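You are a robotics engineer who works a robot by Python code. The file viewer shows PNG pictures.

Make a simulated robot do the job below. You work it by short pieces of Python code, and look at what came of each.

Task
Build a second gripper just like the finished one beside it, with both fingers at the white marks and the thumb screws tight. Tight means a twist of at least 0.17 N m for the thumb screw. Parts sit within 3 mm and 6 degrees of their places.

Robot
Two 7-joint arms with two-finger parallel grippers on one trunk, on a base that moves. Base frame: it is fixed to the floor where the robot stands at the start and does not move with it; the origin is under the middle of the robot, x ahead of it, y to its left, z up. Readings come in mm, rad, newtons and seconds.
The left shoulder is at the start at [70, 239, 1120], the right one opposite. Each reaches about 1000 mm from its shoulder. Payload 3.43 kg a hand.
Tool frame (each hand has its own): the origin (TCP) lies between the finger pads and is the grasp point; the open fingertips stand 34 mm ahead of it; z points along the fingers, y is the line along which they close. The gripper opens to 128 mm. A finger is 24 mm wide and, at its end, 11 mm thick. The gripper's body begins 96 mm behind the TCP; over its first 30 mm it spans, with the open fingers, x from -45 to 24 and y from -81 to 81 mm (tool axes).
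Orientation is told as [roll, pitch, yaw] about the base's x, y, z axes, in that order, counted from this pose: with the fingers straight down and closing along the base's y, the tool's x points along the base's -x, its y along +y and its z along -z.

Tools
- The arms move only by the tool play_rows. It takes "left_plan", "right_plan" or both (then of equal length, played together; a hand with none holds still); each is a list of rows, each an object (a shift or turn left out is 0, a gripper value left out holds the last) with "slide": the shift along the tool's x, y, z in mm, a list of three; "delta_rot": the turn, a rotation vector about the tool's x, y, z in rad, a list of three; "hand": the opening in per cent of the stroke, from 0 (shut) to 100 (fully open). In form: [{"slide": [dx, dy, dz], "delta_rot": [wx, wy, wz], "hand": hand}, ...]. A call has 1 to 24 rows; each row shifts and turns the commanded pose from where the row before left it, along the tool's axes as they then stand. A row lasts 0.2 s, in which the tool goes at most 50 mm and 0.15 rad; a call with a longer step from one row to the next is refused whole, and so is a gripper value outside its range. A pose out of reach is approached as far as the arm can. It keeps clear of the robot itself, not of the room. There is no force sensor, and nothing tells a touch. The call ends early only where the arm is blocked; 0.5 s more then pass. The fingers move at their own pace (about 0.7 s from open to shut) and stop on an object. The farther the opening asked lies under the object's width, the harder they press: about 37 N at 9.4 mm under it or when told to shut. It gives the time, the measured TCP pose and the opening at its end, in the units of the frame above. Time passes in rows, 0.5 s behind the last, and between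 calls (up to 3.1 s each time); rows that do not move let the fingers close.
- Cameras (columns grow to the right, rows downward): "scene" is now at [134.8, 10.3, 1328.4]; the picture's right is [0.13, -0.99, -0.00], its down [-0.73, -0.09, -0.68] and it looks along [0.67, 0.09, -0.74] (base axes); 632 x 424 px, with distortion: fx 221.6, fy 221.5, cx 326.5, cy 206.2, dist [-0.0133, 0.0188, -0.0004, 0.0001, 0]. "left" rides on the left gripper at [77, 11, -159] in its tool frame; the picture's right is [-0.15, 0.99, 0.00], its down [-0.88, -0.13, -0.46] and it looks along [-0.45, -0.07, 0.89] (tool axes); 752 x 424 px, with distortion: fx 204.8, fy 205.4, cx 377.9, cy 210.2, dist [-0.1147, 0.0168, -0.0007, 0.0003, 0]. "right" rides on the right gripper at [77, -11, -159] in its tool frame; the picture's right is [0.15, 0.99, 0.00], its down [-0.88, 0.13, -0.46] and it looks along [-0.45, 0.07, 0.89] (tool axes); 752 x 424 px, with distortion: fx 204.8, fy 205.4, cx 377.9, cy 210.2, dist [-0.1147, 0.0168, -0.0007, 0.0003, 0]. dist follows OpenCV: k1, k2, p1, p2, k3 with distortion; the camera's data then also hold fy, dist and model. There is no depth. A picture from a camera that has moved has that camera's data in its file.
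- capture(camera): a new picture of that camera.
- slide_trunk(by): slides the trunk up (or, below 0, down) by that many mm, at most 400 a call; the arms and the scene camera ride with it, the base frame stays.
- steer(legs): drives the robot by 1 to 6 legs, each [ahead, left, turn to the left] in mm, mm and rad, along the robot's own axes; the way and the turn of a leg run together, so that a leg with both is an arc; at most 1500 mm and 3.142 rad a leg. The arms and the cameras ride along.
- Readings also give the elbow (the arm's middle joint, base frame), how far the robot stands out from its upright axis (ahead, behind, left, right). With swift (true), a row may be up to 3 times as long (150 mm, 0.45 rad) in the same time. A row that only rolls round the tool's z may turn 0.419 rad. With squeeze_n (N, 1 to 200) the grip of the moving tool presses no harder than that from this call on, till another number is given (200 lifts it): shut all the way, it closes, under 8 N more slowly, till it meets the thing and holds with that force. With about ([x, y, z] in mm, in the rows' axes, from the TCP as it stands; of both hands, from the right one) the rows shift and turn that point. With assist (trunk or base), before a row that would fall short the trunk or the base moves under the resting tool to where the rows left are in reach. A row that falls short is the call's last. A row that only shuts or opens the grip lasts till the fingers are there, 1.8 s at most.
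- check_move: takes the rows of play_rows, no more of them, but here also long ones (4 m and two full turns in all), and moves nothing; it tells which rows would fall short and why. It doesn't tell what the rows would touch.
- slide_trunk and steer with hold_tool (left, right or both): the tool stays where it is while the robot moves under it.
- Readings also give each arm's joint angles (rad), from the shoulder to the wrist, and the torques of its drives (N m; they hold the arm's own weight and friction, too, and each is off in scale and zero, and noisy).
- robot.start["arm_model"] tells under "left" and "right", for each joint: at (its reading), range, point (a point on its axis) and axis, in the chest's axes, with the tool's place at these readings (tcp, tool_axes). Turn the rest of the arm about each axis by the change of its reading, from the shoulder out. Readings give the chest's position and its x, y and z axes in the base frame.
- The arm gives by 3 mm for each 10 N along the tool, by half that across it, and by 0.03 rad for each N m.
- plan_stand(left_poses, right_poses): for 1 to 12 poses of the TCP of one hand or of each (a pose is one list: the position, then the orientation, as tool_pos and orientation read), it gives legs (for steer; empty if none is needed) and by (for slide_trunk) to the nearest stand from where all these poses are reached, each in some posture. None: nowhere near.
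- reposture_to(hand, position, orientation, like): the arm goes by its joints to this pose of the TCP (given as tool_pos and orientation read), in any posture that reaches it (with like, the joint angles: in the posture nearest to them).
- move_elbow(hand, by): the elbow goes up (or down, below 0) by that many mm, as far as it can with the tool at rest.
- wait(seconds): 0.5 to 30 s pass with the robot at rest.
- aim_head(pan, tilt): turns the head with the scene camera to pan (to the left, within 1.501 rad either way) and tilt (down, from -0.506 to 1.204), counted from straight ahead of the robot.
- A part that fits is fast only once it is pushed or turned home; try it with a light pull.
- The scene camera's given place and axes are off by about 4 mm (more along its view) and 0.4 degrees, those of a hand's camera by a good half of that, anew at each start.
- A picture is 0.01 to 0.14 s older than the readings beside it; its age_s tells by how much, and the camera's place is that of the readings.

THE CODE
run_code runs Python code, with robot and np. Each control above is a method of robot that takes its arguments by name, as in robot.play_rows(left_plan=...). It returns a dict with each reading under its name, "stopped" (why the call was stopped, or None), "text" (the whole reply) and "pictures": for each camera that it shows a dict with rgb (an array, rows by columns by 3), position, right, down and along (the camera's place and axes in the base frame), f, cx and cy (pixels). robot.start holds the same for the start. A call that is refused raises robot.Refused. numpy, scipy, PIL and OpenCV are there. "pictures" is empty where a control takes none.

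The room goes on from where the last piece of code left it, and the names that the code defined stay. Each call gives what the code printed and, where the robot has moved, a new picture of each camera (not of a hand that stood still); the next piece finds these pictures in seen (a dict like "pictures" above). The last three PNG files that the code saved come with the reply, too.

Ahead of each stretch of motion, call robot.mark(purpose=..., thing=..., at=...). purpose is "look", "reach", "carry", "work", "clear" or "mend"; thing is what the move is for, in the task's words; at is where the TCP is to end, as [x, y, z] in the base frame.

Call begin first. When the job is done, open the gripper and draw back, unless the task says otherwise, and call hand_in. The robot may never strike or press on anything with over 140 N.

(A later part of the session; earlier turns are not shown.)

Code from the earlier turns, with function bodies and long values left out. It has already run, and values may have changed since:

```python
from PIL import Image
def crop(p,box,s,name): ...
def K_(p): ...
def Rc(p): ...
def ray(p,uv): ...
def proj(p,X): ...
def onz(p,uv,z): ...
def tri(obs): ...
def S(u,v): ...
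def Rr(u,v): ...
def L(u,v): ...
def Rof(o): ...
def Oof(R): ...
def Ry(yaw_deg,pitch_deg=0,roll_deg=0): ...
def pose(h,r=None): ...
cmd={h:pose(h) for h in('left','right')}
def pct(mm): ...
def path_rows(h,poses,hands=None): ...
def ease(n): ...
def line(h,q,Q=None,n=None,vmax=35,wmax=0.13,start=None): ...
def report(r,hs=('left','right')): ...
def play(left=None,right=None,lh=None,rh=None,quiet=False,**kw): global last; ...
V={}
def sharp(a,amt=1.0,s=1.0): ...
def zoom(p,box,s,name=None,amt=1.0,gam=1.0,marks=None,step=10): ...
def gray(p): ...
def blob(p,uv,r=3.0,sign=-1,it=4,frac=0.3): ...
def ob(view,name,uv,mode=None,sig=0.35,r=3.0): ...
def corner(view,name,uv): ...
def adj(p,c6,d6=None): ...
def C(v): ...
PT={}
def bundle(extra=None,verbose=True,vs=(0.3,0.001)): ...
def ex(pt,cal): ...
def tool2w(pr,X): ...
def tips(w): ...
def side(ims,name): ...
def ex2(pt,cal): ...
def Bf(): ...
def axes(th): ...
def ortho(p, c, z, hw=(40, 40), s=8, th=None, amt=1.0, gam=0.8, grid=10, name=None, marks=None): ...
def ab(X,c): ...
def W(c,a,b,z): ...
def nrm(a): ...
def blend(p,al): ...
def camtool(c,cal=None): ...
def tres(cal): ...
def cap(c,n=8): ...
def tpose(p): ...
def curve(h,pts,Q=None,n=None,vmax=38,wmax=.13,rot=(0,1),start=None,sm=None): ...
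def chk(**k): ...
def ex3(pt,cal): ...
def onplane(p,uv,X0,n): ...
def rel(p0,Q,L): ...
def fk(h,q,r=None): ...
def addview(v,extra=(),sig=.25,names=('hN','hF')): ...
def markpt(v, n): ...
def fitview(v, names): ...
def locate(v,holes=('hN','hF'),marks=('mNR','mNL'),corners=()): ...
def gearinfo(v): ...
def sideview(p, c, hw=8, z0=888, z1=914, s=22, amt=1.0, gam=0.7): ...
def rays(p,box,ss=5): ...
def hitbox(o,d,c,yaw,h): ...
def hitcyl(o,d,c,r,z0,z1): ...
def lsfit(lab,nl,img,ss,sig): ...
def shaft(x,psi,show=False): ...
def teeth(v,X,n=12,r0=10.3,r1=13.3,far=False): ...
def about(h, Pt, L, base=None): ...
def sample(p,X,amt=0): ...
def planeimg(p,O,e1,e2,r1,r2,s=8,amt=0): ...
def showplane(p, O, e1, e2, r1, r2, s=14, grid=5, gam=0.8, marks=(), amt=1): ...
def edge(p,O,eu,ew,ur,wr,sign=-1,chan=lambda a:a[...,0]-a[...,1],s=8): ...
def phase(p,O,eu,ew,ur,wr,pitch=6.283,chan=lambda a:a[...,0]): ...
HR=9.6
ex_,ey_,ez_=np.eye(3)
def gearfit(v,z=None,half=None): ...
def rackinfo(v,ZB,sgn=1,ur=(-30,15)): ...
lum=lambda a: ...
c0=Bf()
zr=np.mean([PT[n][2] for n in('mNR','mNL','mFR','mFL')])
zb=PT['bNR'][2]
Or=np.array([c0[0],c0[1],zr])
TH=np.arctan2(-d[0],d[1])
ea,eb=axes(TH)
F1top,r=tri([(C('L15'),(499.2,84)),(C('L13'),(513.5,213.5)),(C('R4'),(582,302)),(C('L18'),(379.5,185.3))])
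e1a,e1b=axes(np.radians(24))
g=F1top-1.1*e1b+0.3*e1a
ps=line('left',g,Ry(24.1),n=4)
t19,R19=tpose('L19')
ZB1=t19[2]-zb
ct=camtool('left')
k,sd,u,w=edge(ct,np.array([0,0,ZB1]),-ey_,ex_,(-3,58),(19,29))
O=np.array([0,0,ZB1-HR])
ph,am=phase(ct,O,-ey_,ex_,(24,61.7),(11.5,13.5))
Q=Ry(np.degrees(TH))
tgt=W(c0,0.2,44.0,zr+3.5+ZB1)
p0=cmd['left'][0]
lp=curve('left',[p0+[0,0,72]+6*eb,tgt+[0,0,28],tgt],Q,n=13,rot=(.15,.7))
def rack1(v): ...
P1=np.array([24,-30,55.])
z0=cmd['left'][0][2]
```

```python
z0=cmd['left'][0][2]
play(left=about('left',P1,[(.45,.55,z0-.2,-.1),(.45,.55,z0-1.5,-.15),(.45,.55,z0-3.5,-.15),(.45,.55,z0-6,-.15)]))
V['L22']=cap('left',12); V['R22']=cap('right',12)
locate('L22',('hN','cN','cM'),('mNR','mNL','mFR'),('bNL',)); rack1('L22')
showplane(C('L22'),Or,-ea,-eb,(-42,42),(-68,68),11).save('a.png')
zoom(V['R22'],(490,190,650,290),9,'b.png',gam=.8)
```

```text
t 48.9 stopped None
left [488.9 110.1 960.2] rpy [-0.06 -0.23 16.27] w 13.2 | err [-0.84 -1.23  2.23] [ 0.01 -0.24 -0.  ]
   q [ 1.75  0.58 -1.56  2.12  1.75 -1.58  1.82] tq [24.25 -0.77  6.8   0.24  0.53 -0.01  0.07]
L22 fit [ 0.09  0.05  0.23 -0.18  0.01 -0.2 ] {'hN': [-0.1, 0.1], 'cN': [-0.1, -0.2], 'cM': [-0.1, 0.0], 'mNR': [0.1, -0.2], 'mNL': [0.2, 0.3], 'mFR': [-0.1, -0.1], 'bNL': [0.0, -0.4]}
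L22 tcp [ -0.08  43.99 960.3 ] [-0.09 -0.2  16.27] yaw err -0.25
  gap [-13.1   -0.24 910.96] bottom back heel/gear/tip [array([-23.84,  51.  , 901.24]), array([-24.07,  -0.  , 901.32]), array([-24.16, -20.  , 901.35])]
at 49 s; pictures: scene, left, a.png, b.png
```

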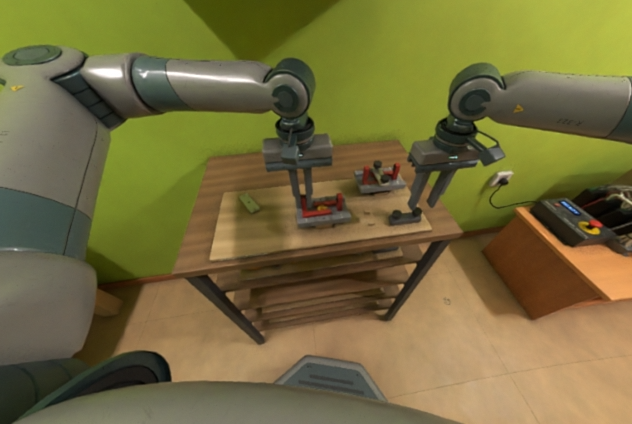

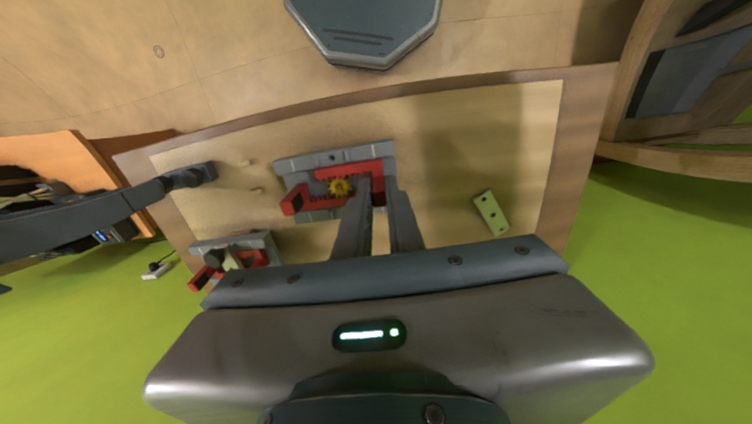

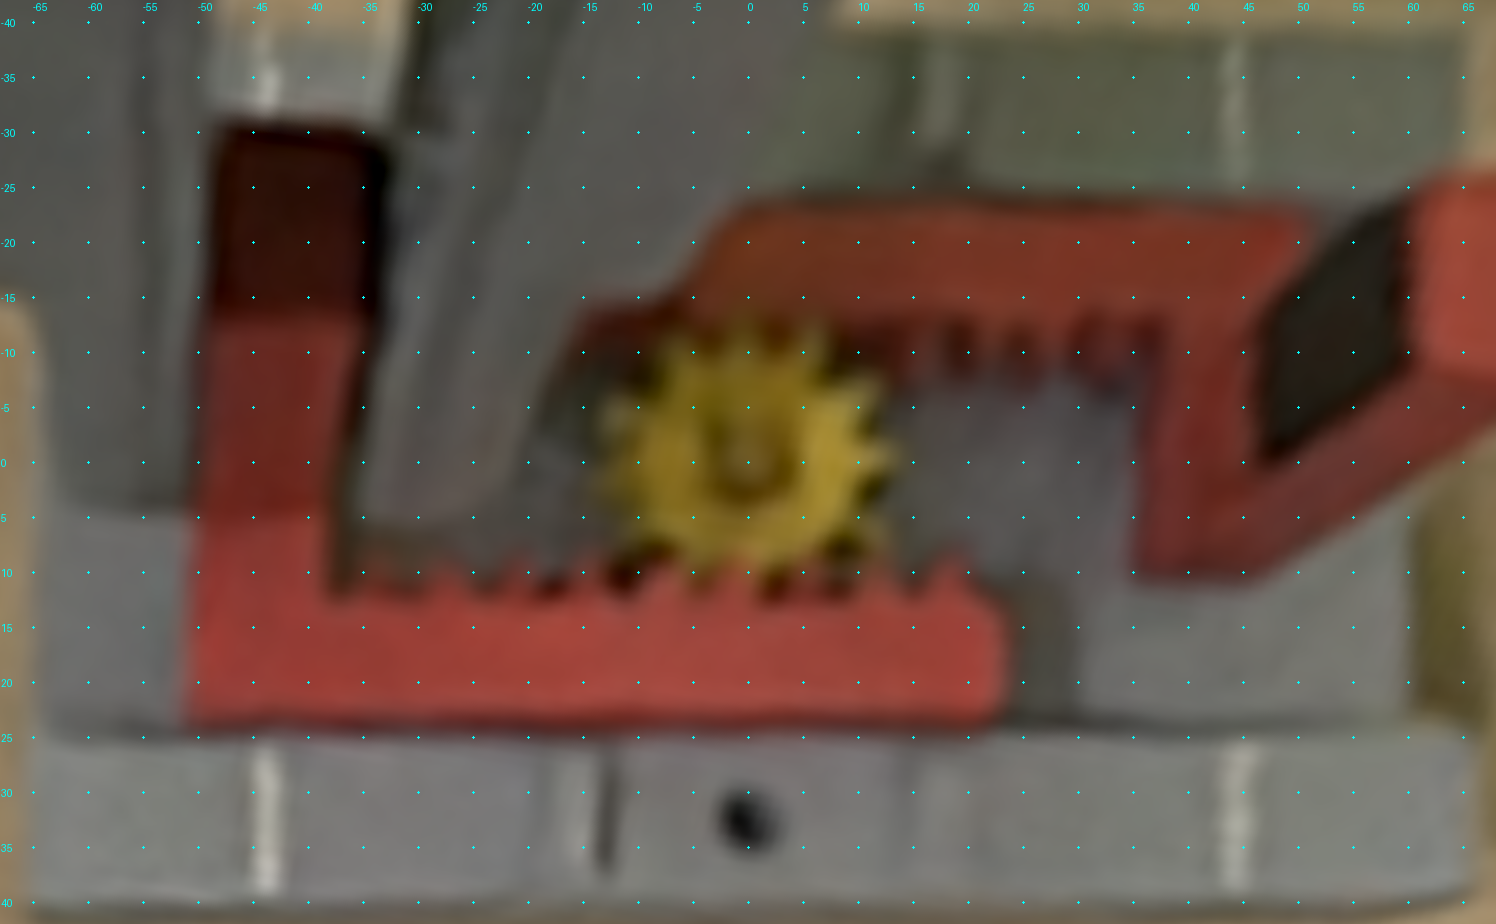

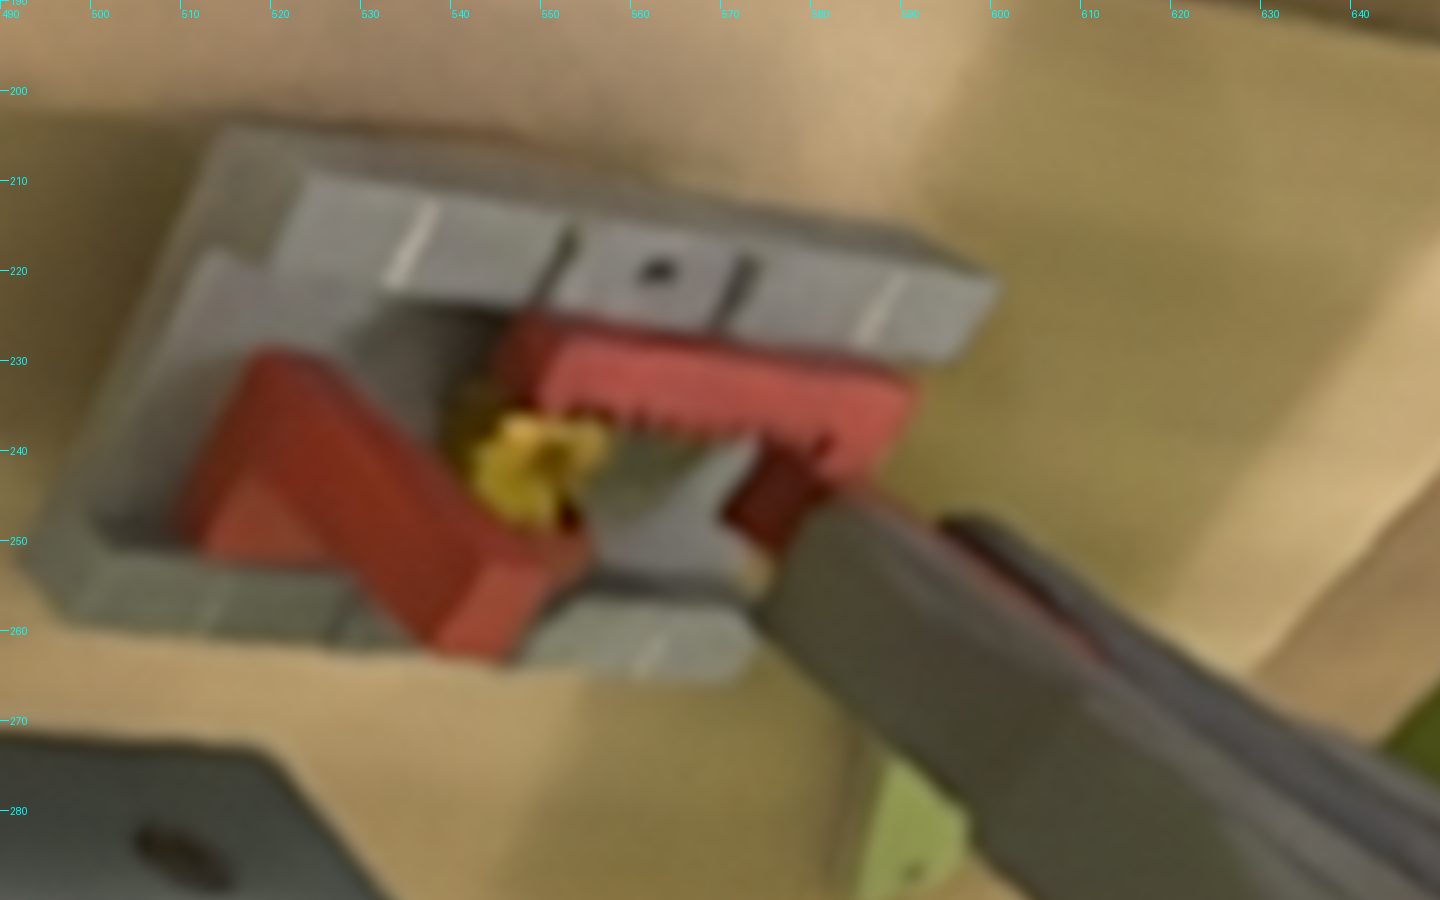

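```python
ims=[]
for v in('L19','L20','L21','L22'):
    ct=camtool('left'); ct['f32']=V[v]['f32']; O=np.array([0,0,ZB1-HR])
    red=lambda a:(a[...,0]-a[...,1])/(a.sum(-1)+30)*400
    k,sd,u,w=edge(ct,O,-ey_,ex_,(-3,58),(22,30),chan=red)
    k2,sd2,_,_=edge(ct,O,ex_,-ey_,(16,23),(60,68),chan=red); k3,sd3,_,_=edge(ct,O,ex_,ey_,(13,23),(3,11),chan=red)
    ph,am=phase(ct,O,-ey_,ex_,(18,61.9),(12,14),chan=red)
    print(v,'back',np.polyval(k,[0,44,60]),'tip',np.polyval(k2,20),'heel',np.polyval(k3,20),'gap',ph+6.283*round((43-ph)/6.283),am)
    ims.append(showplane(ct,O,ex_,-ey_,(0,32),(-12,72),9))
o=Image.new('RGB',(ims[0].width*2,ims[0].height*2))
for i,im in enumerate(ims): o.paste(im,((i%2)*im.width,(i//2)*im.height))
o.save('a.png')
for v in('L18','L19'): print(v,gearfit(v,902.3))
for v in('L20','L21','L22'): print(v,gearfit(v,902.3,half=lambda A,B:A>-6))
# gear tooth outline drawn at the rack's top plane
t,R=tpose('L22'); zt=(t+R@[13,-44,ZB1-HR])[2]
gx=gearfit('L18',902.3); mk=[]
for kk in range(12):
    for r_,dt in((13.5,-2.5),(13.5,2.5),(12,-4.5),(12,4.5),(10,-8),(10,8)):
        th=np.radians(gx[2]+30*kk+dt); mk.append((-r_*np.cos(th),-r_*np.sin(th)))
showplane(C('L22'),np.array([c0[0],c0[1],zt]),-ea,-eb,(0,30),(-25,25),28,marks=mk).save('b.png')
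showplane(C('R22'),np.array([c0[0],c0[1],zt]),-ea,-eb,(0,42),(-55,25),18).save('c.png')
```

```text
L19 back [25.75 25.78 25.79] tip 64.35520601556111 heel 7.2921258159801505 gap 42.00197711624266 2.9579385019213222
L20 back [26.31 26.57 26.67] tip 64.64765989631226 heel 7.090700425579849 gap 43.629992246713435 4.108000368025866
L21 back [26.16 26.24 26.27] tip 64.7336404277616 heel 7.090526914903883 gap 43.698328993987374 3.128713292444954
L22 back [26.01 25.92 25.88] tip 65.02145134998875 heel 7.074643739362502 gap 43.60652358995241 2.1881719672982576
L18 [-0.25 -0.23  2.21  9.91 13.55  7.14]
L19 [-0.13 -0.35  2.27  9.65 13.7   7.45]
L20 [ -0.58  -0.09   2.5   11.58  13.56 137.87]
L21 [ -0.31  -0.15   3.52  11.53  13.74 176.27]
L22 [ -0.24  -0.34   3.66  11.18  13.55 257.31]
at 49 s; pictures: a.png, b.png, c.png
```

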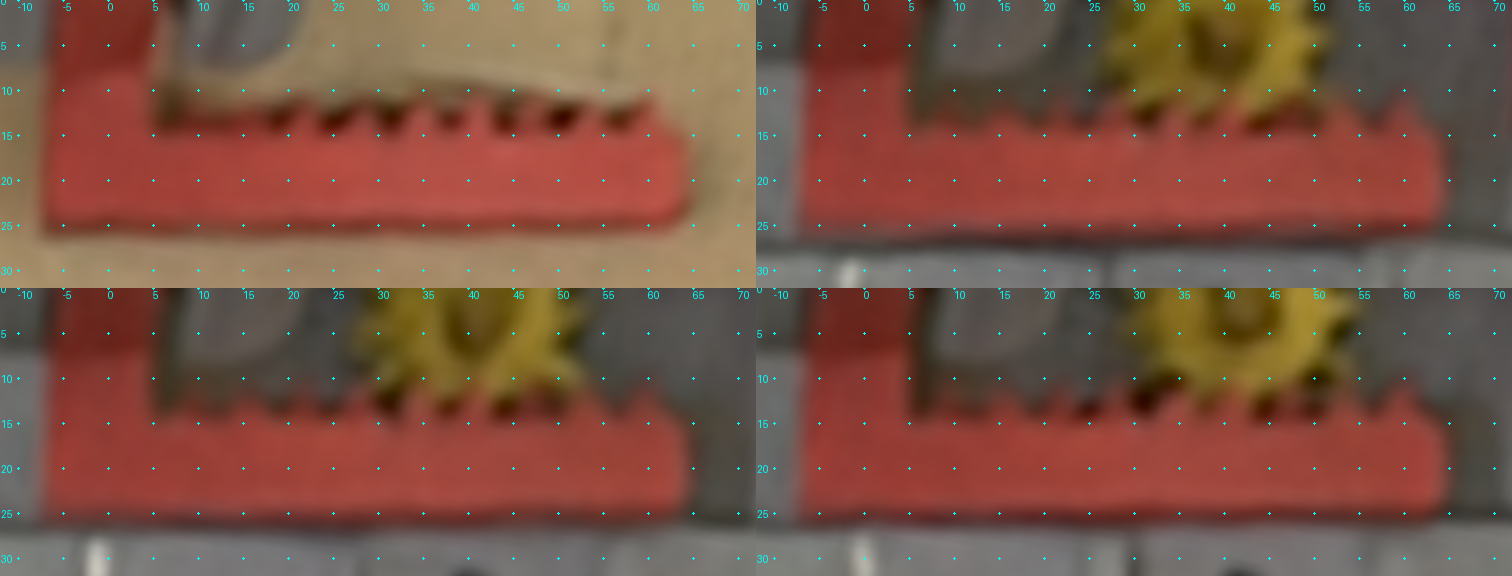

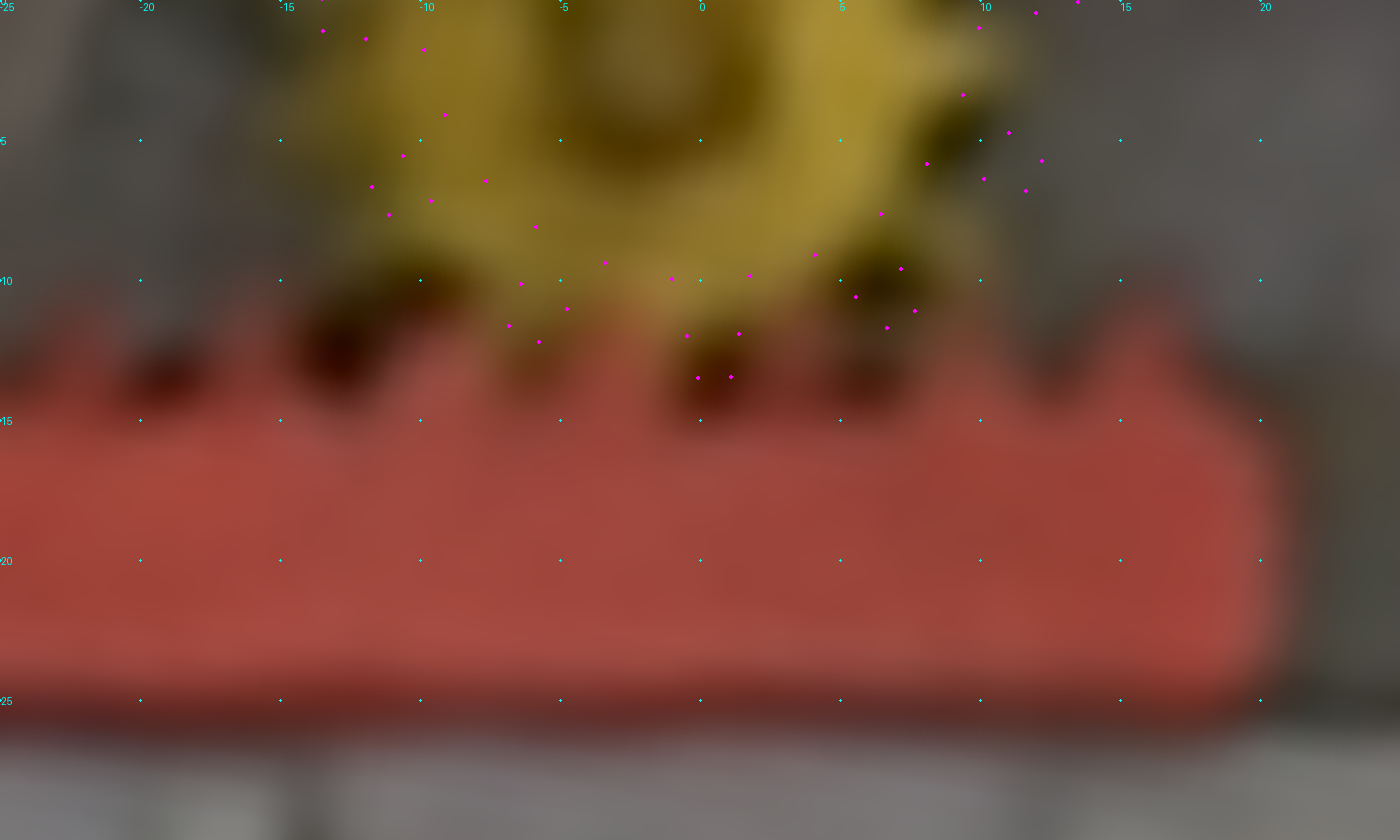

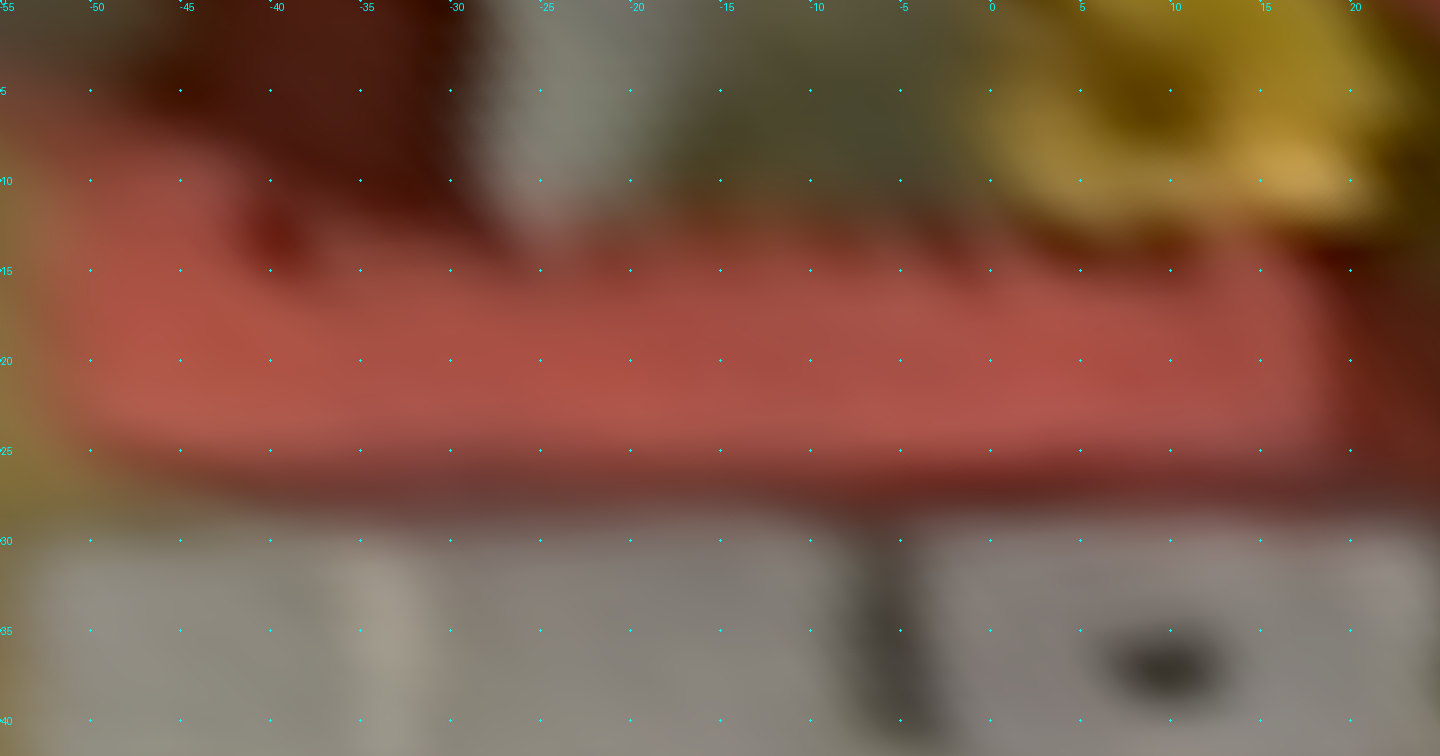

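```python
z0=cmd['left'][0][2]
robot.mark(purpose='mend',thing='left-hand red finger into the mesh',at=(cmd['left'][0]-[0,0,6]).tolist())
play(left=about('left',P1,[(0,-.2,z0+3.2,0),(0,-1.0,z0+3.6,0),(0,-1.3,z0+3.0,0),(0,-1.3,z0+1.5,0),(0,-1.3,z0,0),(0,-1.2,z0-1,0)]))
V['L23']=cap('left',12)
locate('L23',('hN','cN','cM'),('mNR','mNL','mFR'),('bNL',)); rack1('L23'); print(gearfit('L23',902.3,half=lambda A,B:A>-6))
showplane(C('L23'),Or,-ea,-eb,(-42,42),(-68,68),11).save('a.png')
```

```text
t 50.6 stopped None
left [490.3 108.9 956.6] rpy [ 0.23 -0.29 16.16] w 13.2 | err [ 0.22 -1.28 -0.37] [ 0.3  -0.21 -0.12]
   q [ 1.75  0.57 -1.57  2.11  1.74 -1.59  1.83] tq [26.83 -1.3   8.16 -0.23  0.14  0.09  0.09]
L23 fit [ 0.2  -0.76  0.07 -0.55 -0.09 -1.27] {'hN': [-0.1, 0.4], 'cN': [-0.1, 0.2], 'cM': [-0.0, 0.3], 'mNR': [0.0, -0.1], 'mNL': [0.1, -0.4], 'mFR': [0.0, -0.2], 'bNL': [-0.2, -0.2]}
L23 tcp [ -0.28  42.38 956.47] [ 0.29 -0.26 16.16] yaw err -0.36
  gap [-13.34  -1.49 906.82] bottom back heel/gear/tip [array([-23.97,  49.83, 897.43]), array([-24.29,  -1.17, 897.17]), array([-24.42, -21.17, 897.07])]
[-0.64 -0.37  1.8  11.   13.45 41.49]
at 51 s; pictures: scene, left, a.png
```

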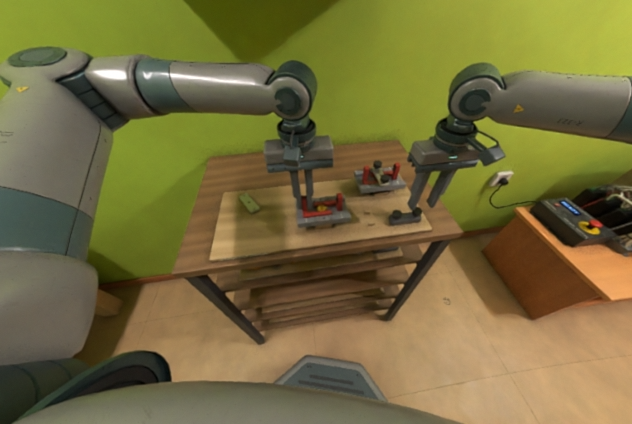

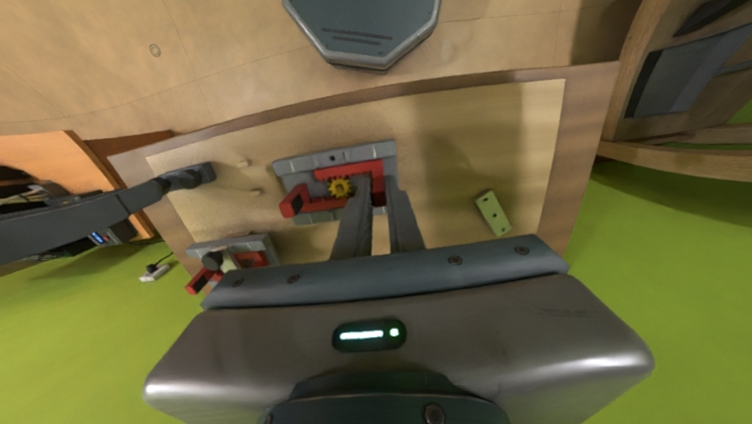

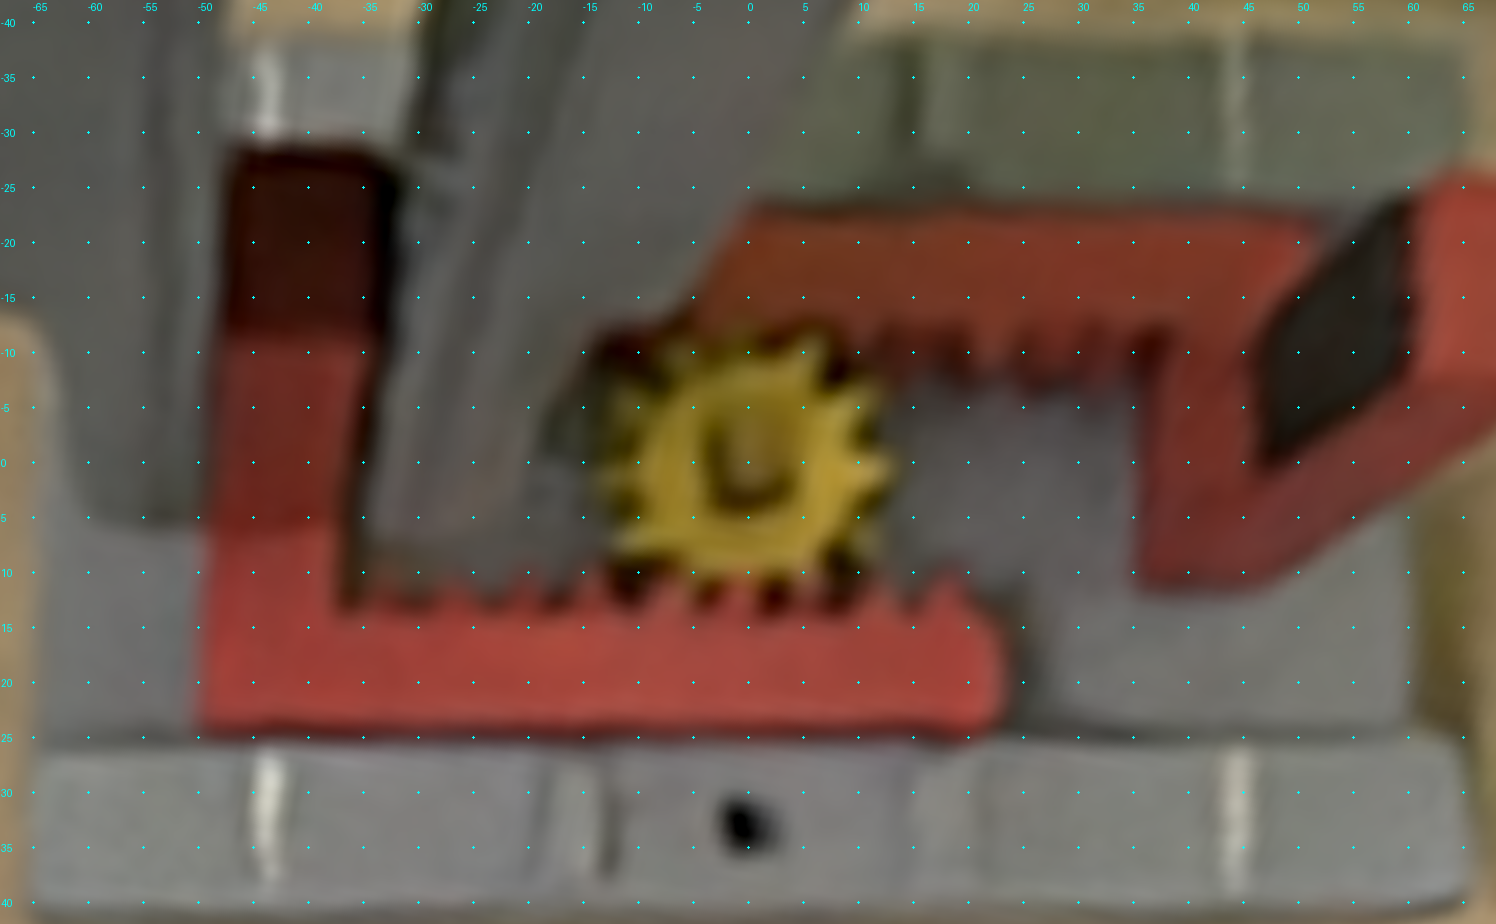

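```python
z0=cmd['left'][0][2]
robot.mark(purpose='carry',thing='left-hand red finger at its mark',at=(cmd['left'][0]-[0,0,4.5]).tolist())
ps=about('left',P1,[(0,.3,z0-2,0),(0.1,.6,z0-4.3,0.1)])
play(left=ps+[ps[-1]]*2,lh=[None]*3+[pct(32)])
V['L24']=cap('left',12); V['R24']=cap('right',12)
locate('L24',('hN','cN','cM'),('mNR','mNL','mFR'),('bNL',)); rack1('L24')
showplane(C('L24'),Or,-ea,-eb,(-42,42),(-68,68),11).save('a.png')
ct=camtool('right'); ct['f32']=V['R4']['f32']
im1=showplane(ct,np.array([12.,0,0]),ez_,ey_,(-60,40),(-50,50),7,grid=10,gam=.6)
d=PT['cF']-PT['cN']; yc=np.arctan2(d[1],d[0]); print('cover',PT['cM'],np.degrees(yc),np.linalg.norm(d))
im2=ortho(C('L19'),PT['cM'],PT['cM'][2],(50,25),7,th=yc,grid=5); im3=ortho(C('L14'),PT['cM'],PT['cM'][2],(50,25),7,th=yc,grid=5)
side([im1,im2,im3],'b.png')
```

```text
t 51.6 stopped None
left [489.1 109.2 951.7] rpy [ 0.23 -0.29 16.16] w 32.0 | err [-0.84 -1.61 -0.97] [ 0.3  -0.21 -0.22]
   q [ 1.74  0.57 -1.57  2.12  1.73 -1.58  1.83] tq [26.74 -1.15  8.38 -0.13  0.1   0.    0.15]
L24 fit [ 0.14 -0.04  0.63 -0.53 -0.59  0.32] {'hN': [-0.1, 0.1], 'cN': [-0.1, 0.0], 'cM': [-0.2, 0.1], 'mNR': [0.2, 0.4], 'mNL': [0.1, 0.0], 'mFR': [-0.1, -0.7], 'bNL': [0.1, -0.9]}
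L24 tcp [  0.15  42.1  951.44] [ 0.25 -0.29 16.24] yaw err -0.29
  gap [-12.82  -1.82 901.82] bottom back heel/gear/tip [array([-23.52,  49.47, 892.39]), array([-23.77,  -1.53, 892.17]), array([-23.87, -21.53, 892.08])]
cover [529.52 283.   866.57] 46.98758077373991 64.83651570090656
at 52 s; pictures: scene, left, a.png, b.png
```

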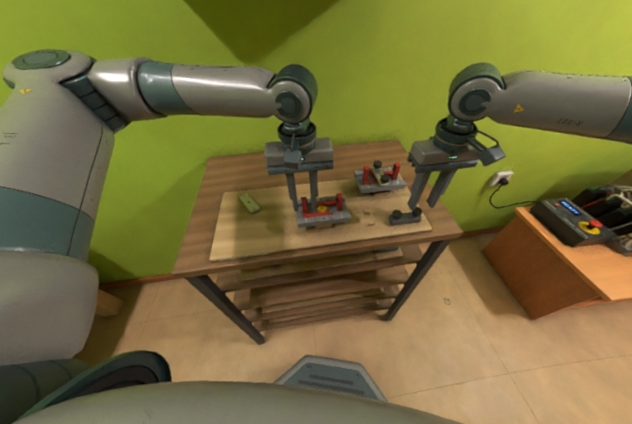

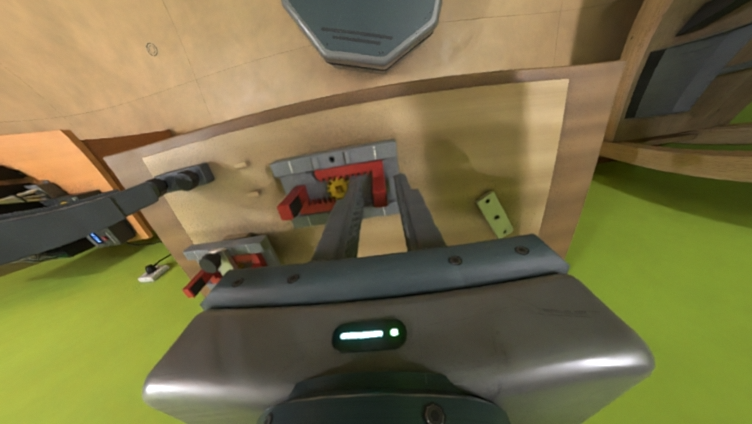

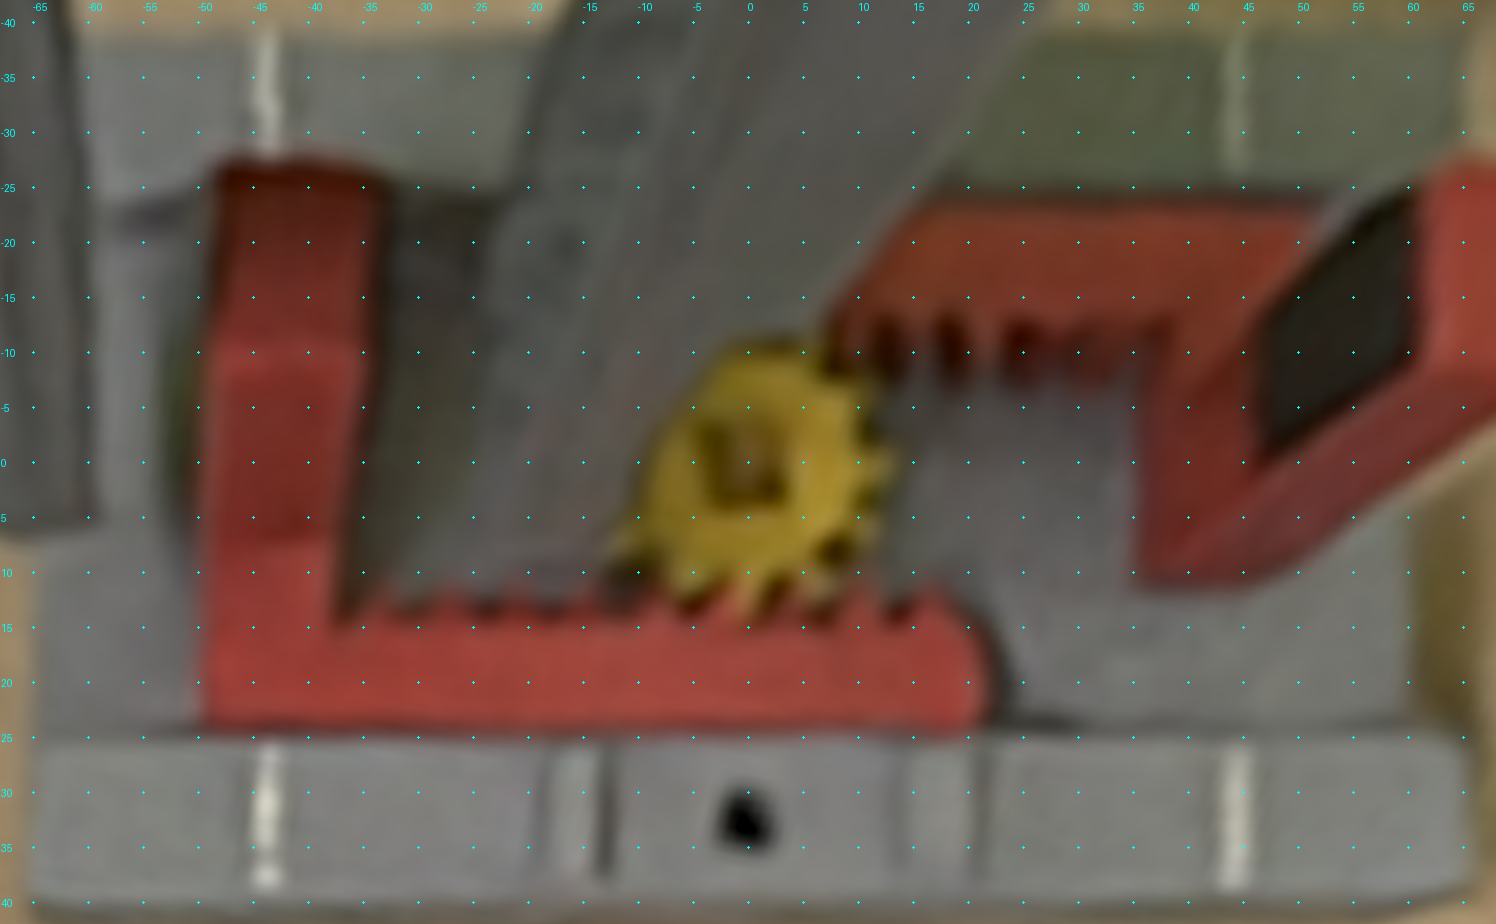

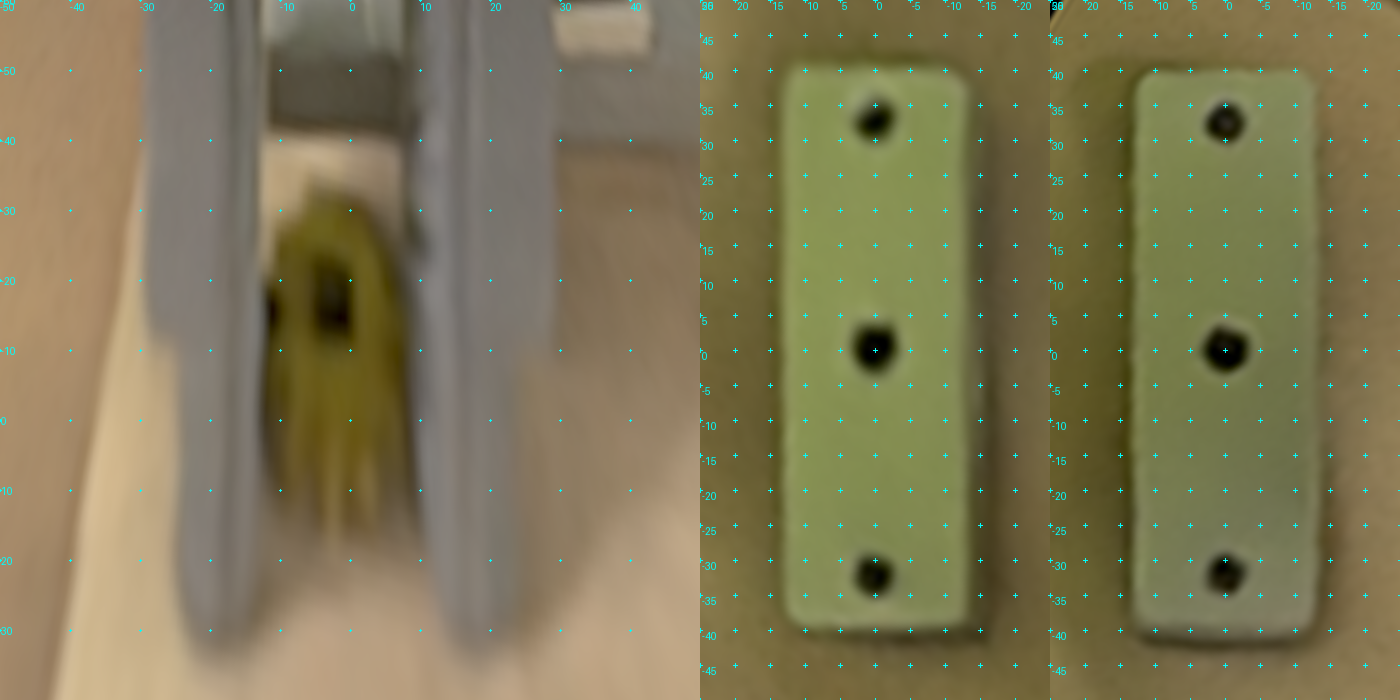

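```python
p0=cmd['left'][0]; tgt=PT['cM'].copy(); tgt[2]=914
lp=curve('left',[p0+[0,0,36],p0+[0,0,52]+15*eb,tgt+[0,0,75],tgt],Ry(47),n=14,rot=(.25,.9))
for q,_ in lp[:8]: print(ab(q,c0)-[0,0,34],end='')
chk(left=lp)
robot.mark(purpose='reach',thing='cover',at=[tgt[0],tgt[1],894.5])
play(left=lp,lh=[None]*5+[pct(46)])
V['L25']=cap('left',12); V['R25']=cap('right',12)
ortho(C('L25'),PT['cM'],PT['cM'][2],(50,40),9,th=yc,grid=5,name='a.png')
zoom(V['R25'],(490,190,650,290),9,'b.png',gam=.8)
```

```text
[  0.83  44.33 923.88][  0.83  44.75 934.79][  0.83  46.77 950.85][  3.13  58.51 965.52][ 14.67  79.97 966.66][ 28.46 103.11 965.36][ 43.28 127.09 963.02][ 58.04 150.66 958.11]every row is in reach
t 54.8 stopped None
left [527.4 282.  914.4] rpy [ 0.23  0.06 46.87] w 46.3 | err [-2.12 -1.    0.4 ] [ 0.11  0.21 -0.13]
   q [ 1.69  0.95 -1.63  2.06  1.65 -1.57  1.93] tq [23.91 -2.23  8.44  0.35  0.01  0.08  0.2 ]
at 55 s; pictures: scene, left, a.png, b.png
```

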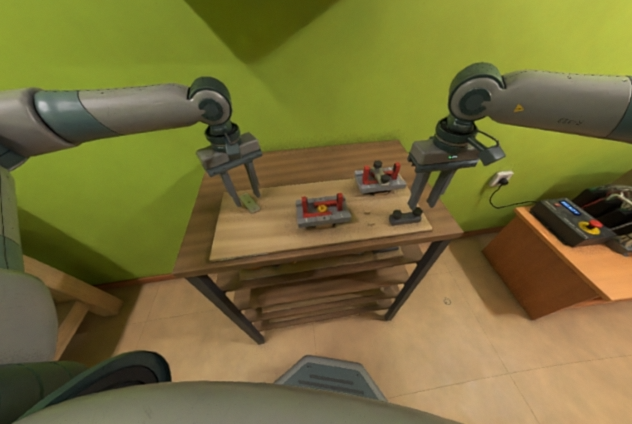

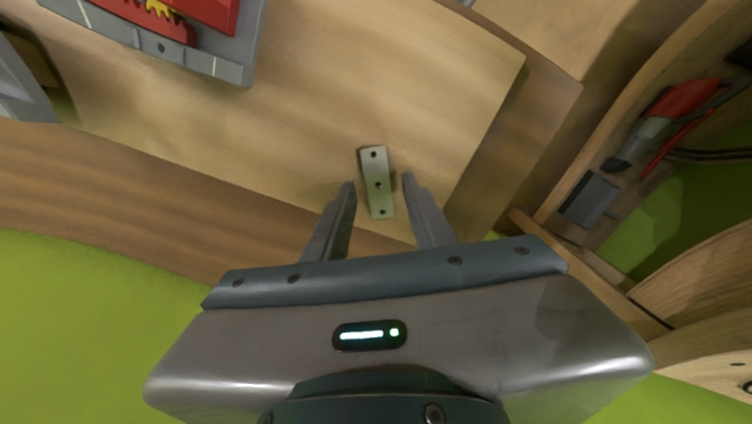

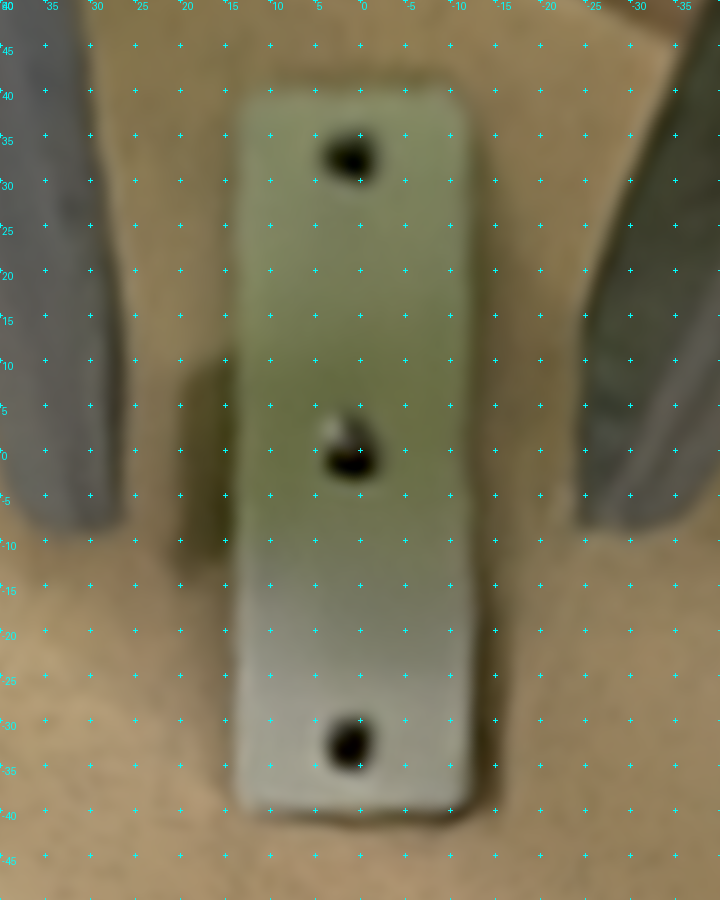

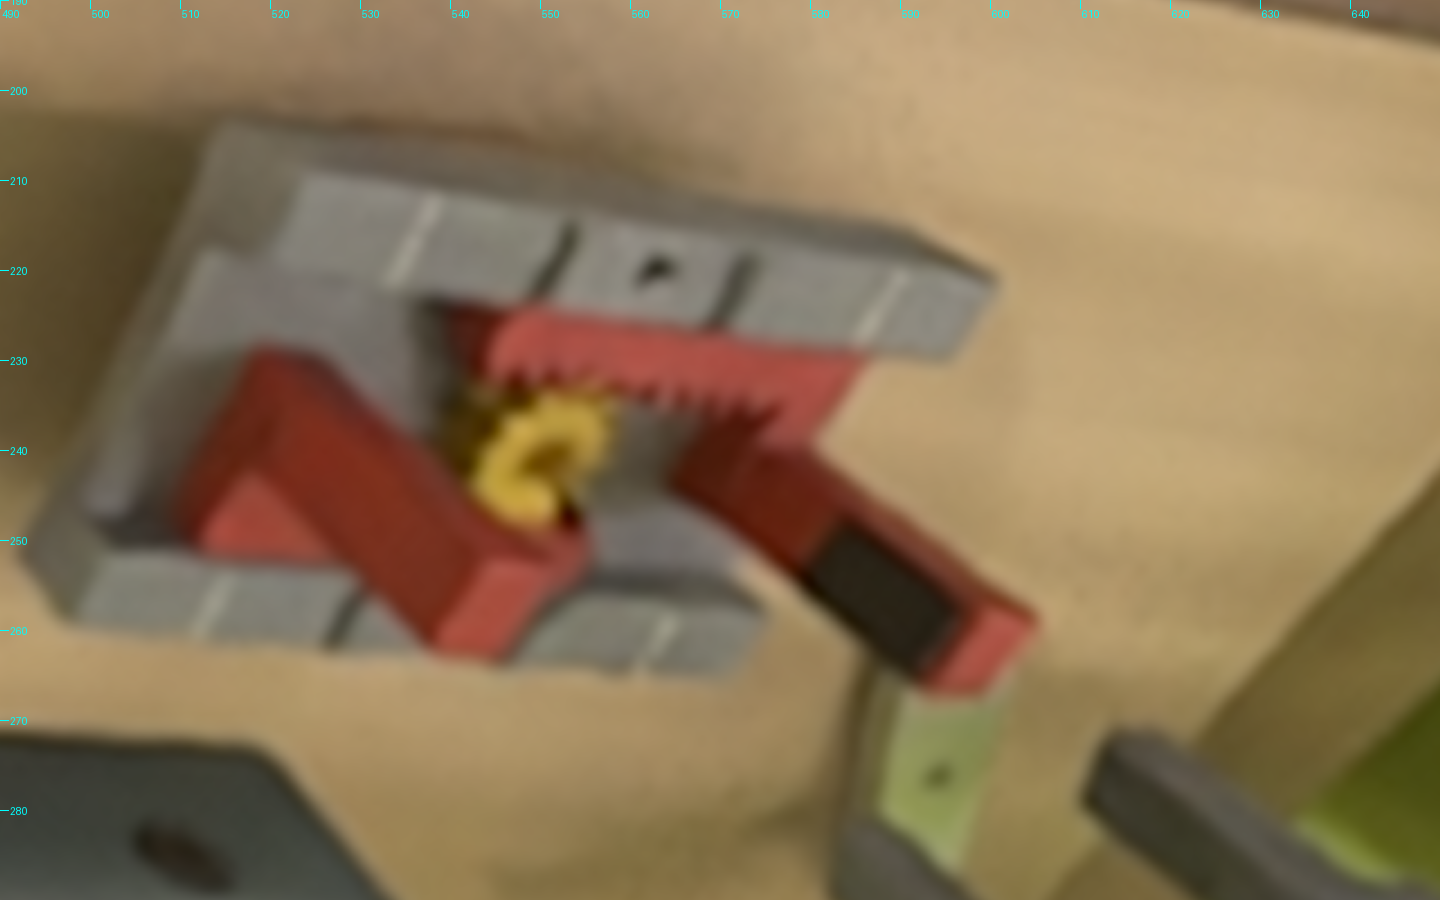

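```python
g=PT['cM']+[1.0,.8,0]; g[2]=894.3
ps=line('left',g,Ry(47.05),n=3)
play(left=ps+[ps[-1]]*2,lh=[None]*4+[0],squeeze_n=20)
V['L26']=cap('left',12)
t26,R26=tpose('L26'); print(t26,np.degrees(Oof(R26)))
zct=t26[2]-PT['cM'][2]; ZBC=t26[2]-zb; print(zct,ZBC)
ct=camtool('left'); ct['f32']=V['L26']['f32']
def coverinhand(v):
    ct=camtool('left'); ct['f32']=V[v]['f32']; H=[]
    for x in(32.5,0,-32.5):
        uv=blob(V[v],proj(ct,[x,0,zct])[0],3.5); H.append(onz(ct,uv,zct))
    H=np.array(H); print(H,'yaw in tool',np.degrees(np.arctan2(H[0,1]-H[2,1],H[0,0]-H[2,0])))
    O=np.array([0,0,zct]); lum=lambda a:a[...,1]-a[...,0]
    return H
H=coverinhand('L26')
showplane(ct,np.array([0,0,zct]),-ey_,ex_,(-22,22),(-48,48),15).save('a.png')
```

```text
t 57.2 stopped None
left [527.7 283.  895.4] rpy [ 0.06 -0.06 47.04] w 25.3 | err [-2.82 -0.8   1.1 ] [ 0.08  0.   -0.01]
   q [ 1.66  0.95 -1.64  2.06  1.61 -1.55  1.92] tq [22.67 -0.68  7.73  0.68  0.02 -0.08  0.19]
[528.35 283.17 895.75] [ 0.08 -0.   46.99]
29.180907787342562 36.837513187107675
[[ 31.86   0.75  29.18]
 [ -0.6    0.56  29.18]
 [-32.92   0.8   29.18]] yaw in tool -0.039199462693315215
at 57 s; pictures: scene, left, a.png
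```

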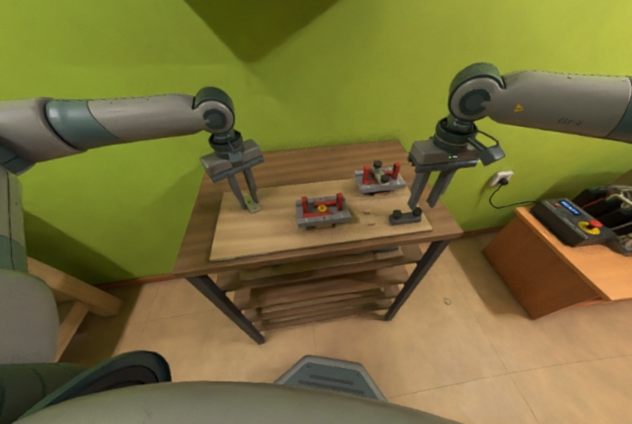

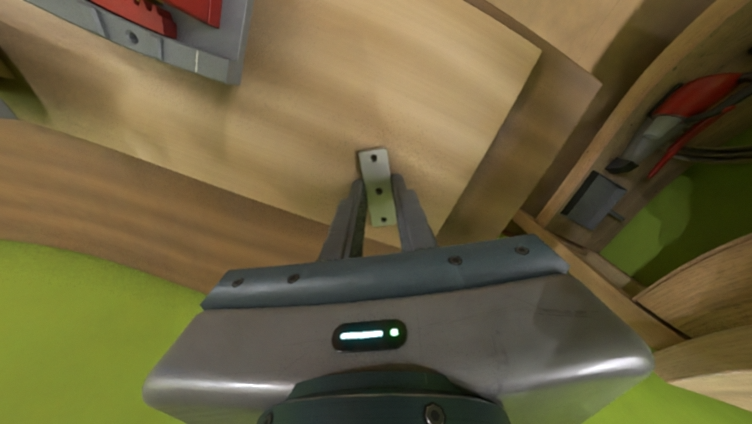

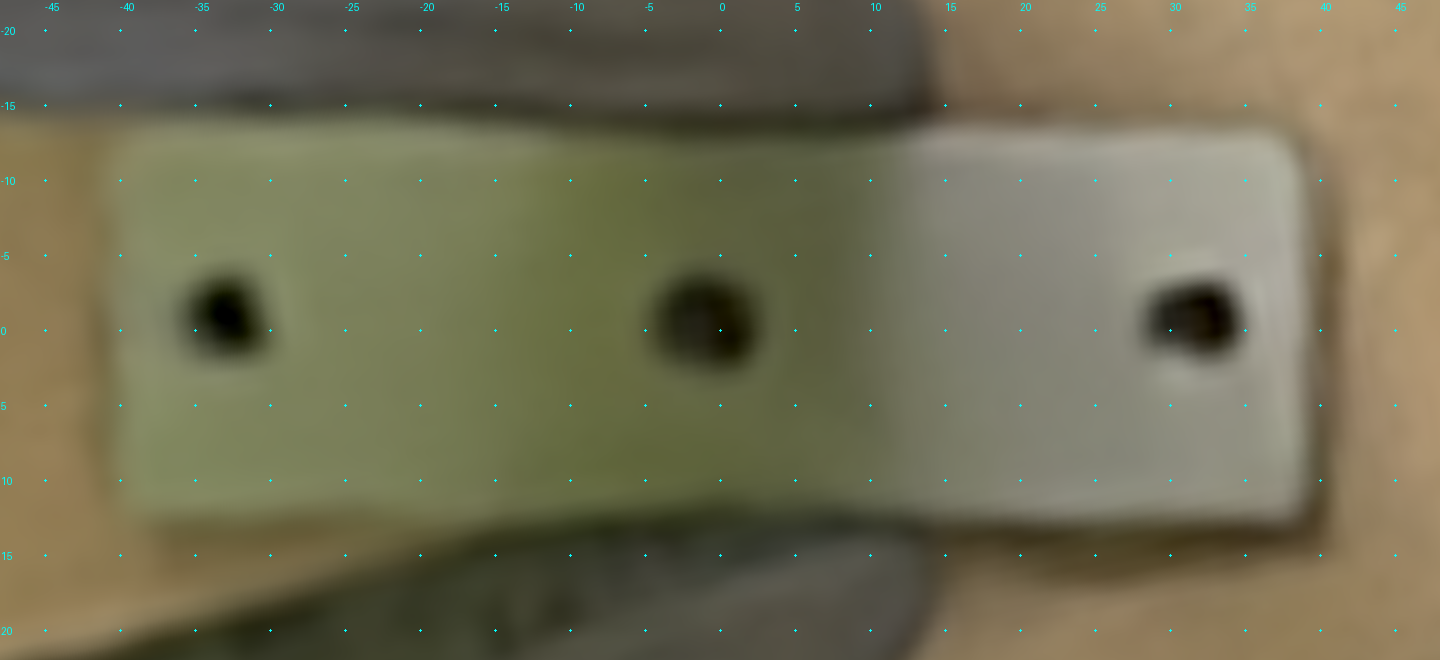

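```python
Ct=np.array([-.8,.6,ZBC]); Q=Ry(np.degrees(TH)); tgt=W(c0,0.4,1.0,911.5)-Q@Ct; p0=cmd['left'][0]
lp=curve('left',[p0+[0,0,105],tgt+[0,0,52]+25*eb,tgt+[0,0,42],tgt],Q,n=16,rot=(.1,.65))
for q,_ in lp: print(ab(q,c0)-[0,0,ZBC],end='')
chk(left=lp)
robot.mark(purpose='carry',thing='cover',at=tgt.tolist())
play(left=lp)
def coverinfo(v):
    t,R=tpose(v); print(v,'tcp',ab(t,c0),np.degrees(Oof(R)),'yaw err %.2f'%np.degrees(Oof(R)[2]-TH),'bottom N/M/F',[ab(t+R@(Ct+[x,0,0]),c0) for x in(32.5,0,-32.5)])
V['L27']=cap('left',12); V['R27']=cap('right',12)
locate('L27',(),('mNR','mNL'),('bNL','bNR')); coverinfo('L27'); coverinhand('L27')
showplane(C('L27'),Or,-ea,-eb,(-55,45),(-68,68),10).save('a.png')
zoom(V['R27'],(490,190,650,290),9,'b.png',gam=.8)
```

```text
[ 88.91 198.54 862.64][ 88.66 198.07 873.18][ 87.77 196.33 888.68][ 85.42 191.77 908.18][ 80.34 181.93 929.47][ 71.39 164.57 948.04][ 59.09 140.74 959.31][ 45.34 114.07 962.95][ 31.58  87.09 963.01][ 18.68  60.88 962.68][  7.38  36.25 961.71][ -0.36  13.76 958.81][ -0.4    3.13 942.68][ -0.4    0.93 927.22][ -0.4    0.45 916.68][ -0.4   0.4 911.5]every row is in reach
t 60.8 stopped None
left [500.7  65.9 948.8] rpy [ 0.17 -0.23 16.56] w 25.3 | err [-0.55 -2.48  0.46] [ 0.23 -0.17  0.03]
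   q [ 1.74  0.47 -1.58  2.04  1.72 -1.57  1.86] tq [28.16 -0.57  8.56  0.18 -0.01  0.05  0.23]
L27 fit [-0.01 -0.45  0.32 -0.16  0.   -0.  ] {'mNR': [0.1, -0.0], 'mNL': [-0.1, -0.2], 'bNL': [0.0, 0.6], 'bNR': [0.2, 0.4]}
L27 tcp [ -1.54  -1.41 948.17] [ 0.25 -0.15 16.56] yaw err 0.04 bottom N/M/F [array([-33.15,  -0.67, 911.26]), array([ -0.65,  -0.65, 911.34]), array([ 31.85,  -0.63, 911.42])]
[[ 32.3    0.64  29.18]
 [ -0.36   0.73  29.18]
 [-32.87   0.68  29.18]] yaw in tool -0.03402091203000444
at 61 s; pictures: scene, left, a.png, b.png
```

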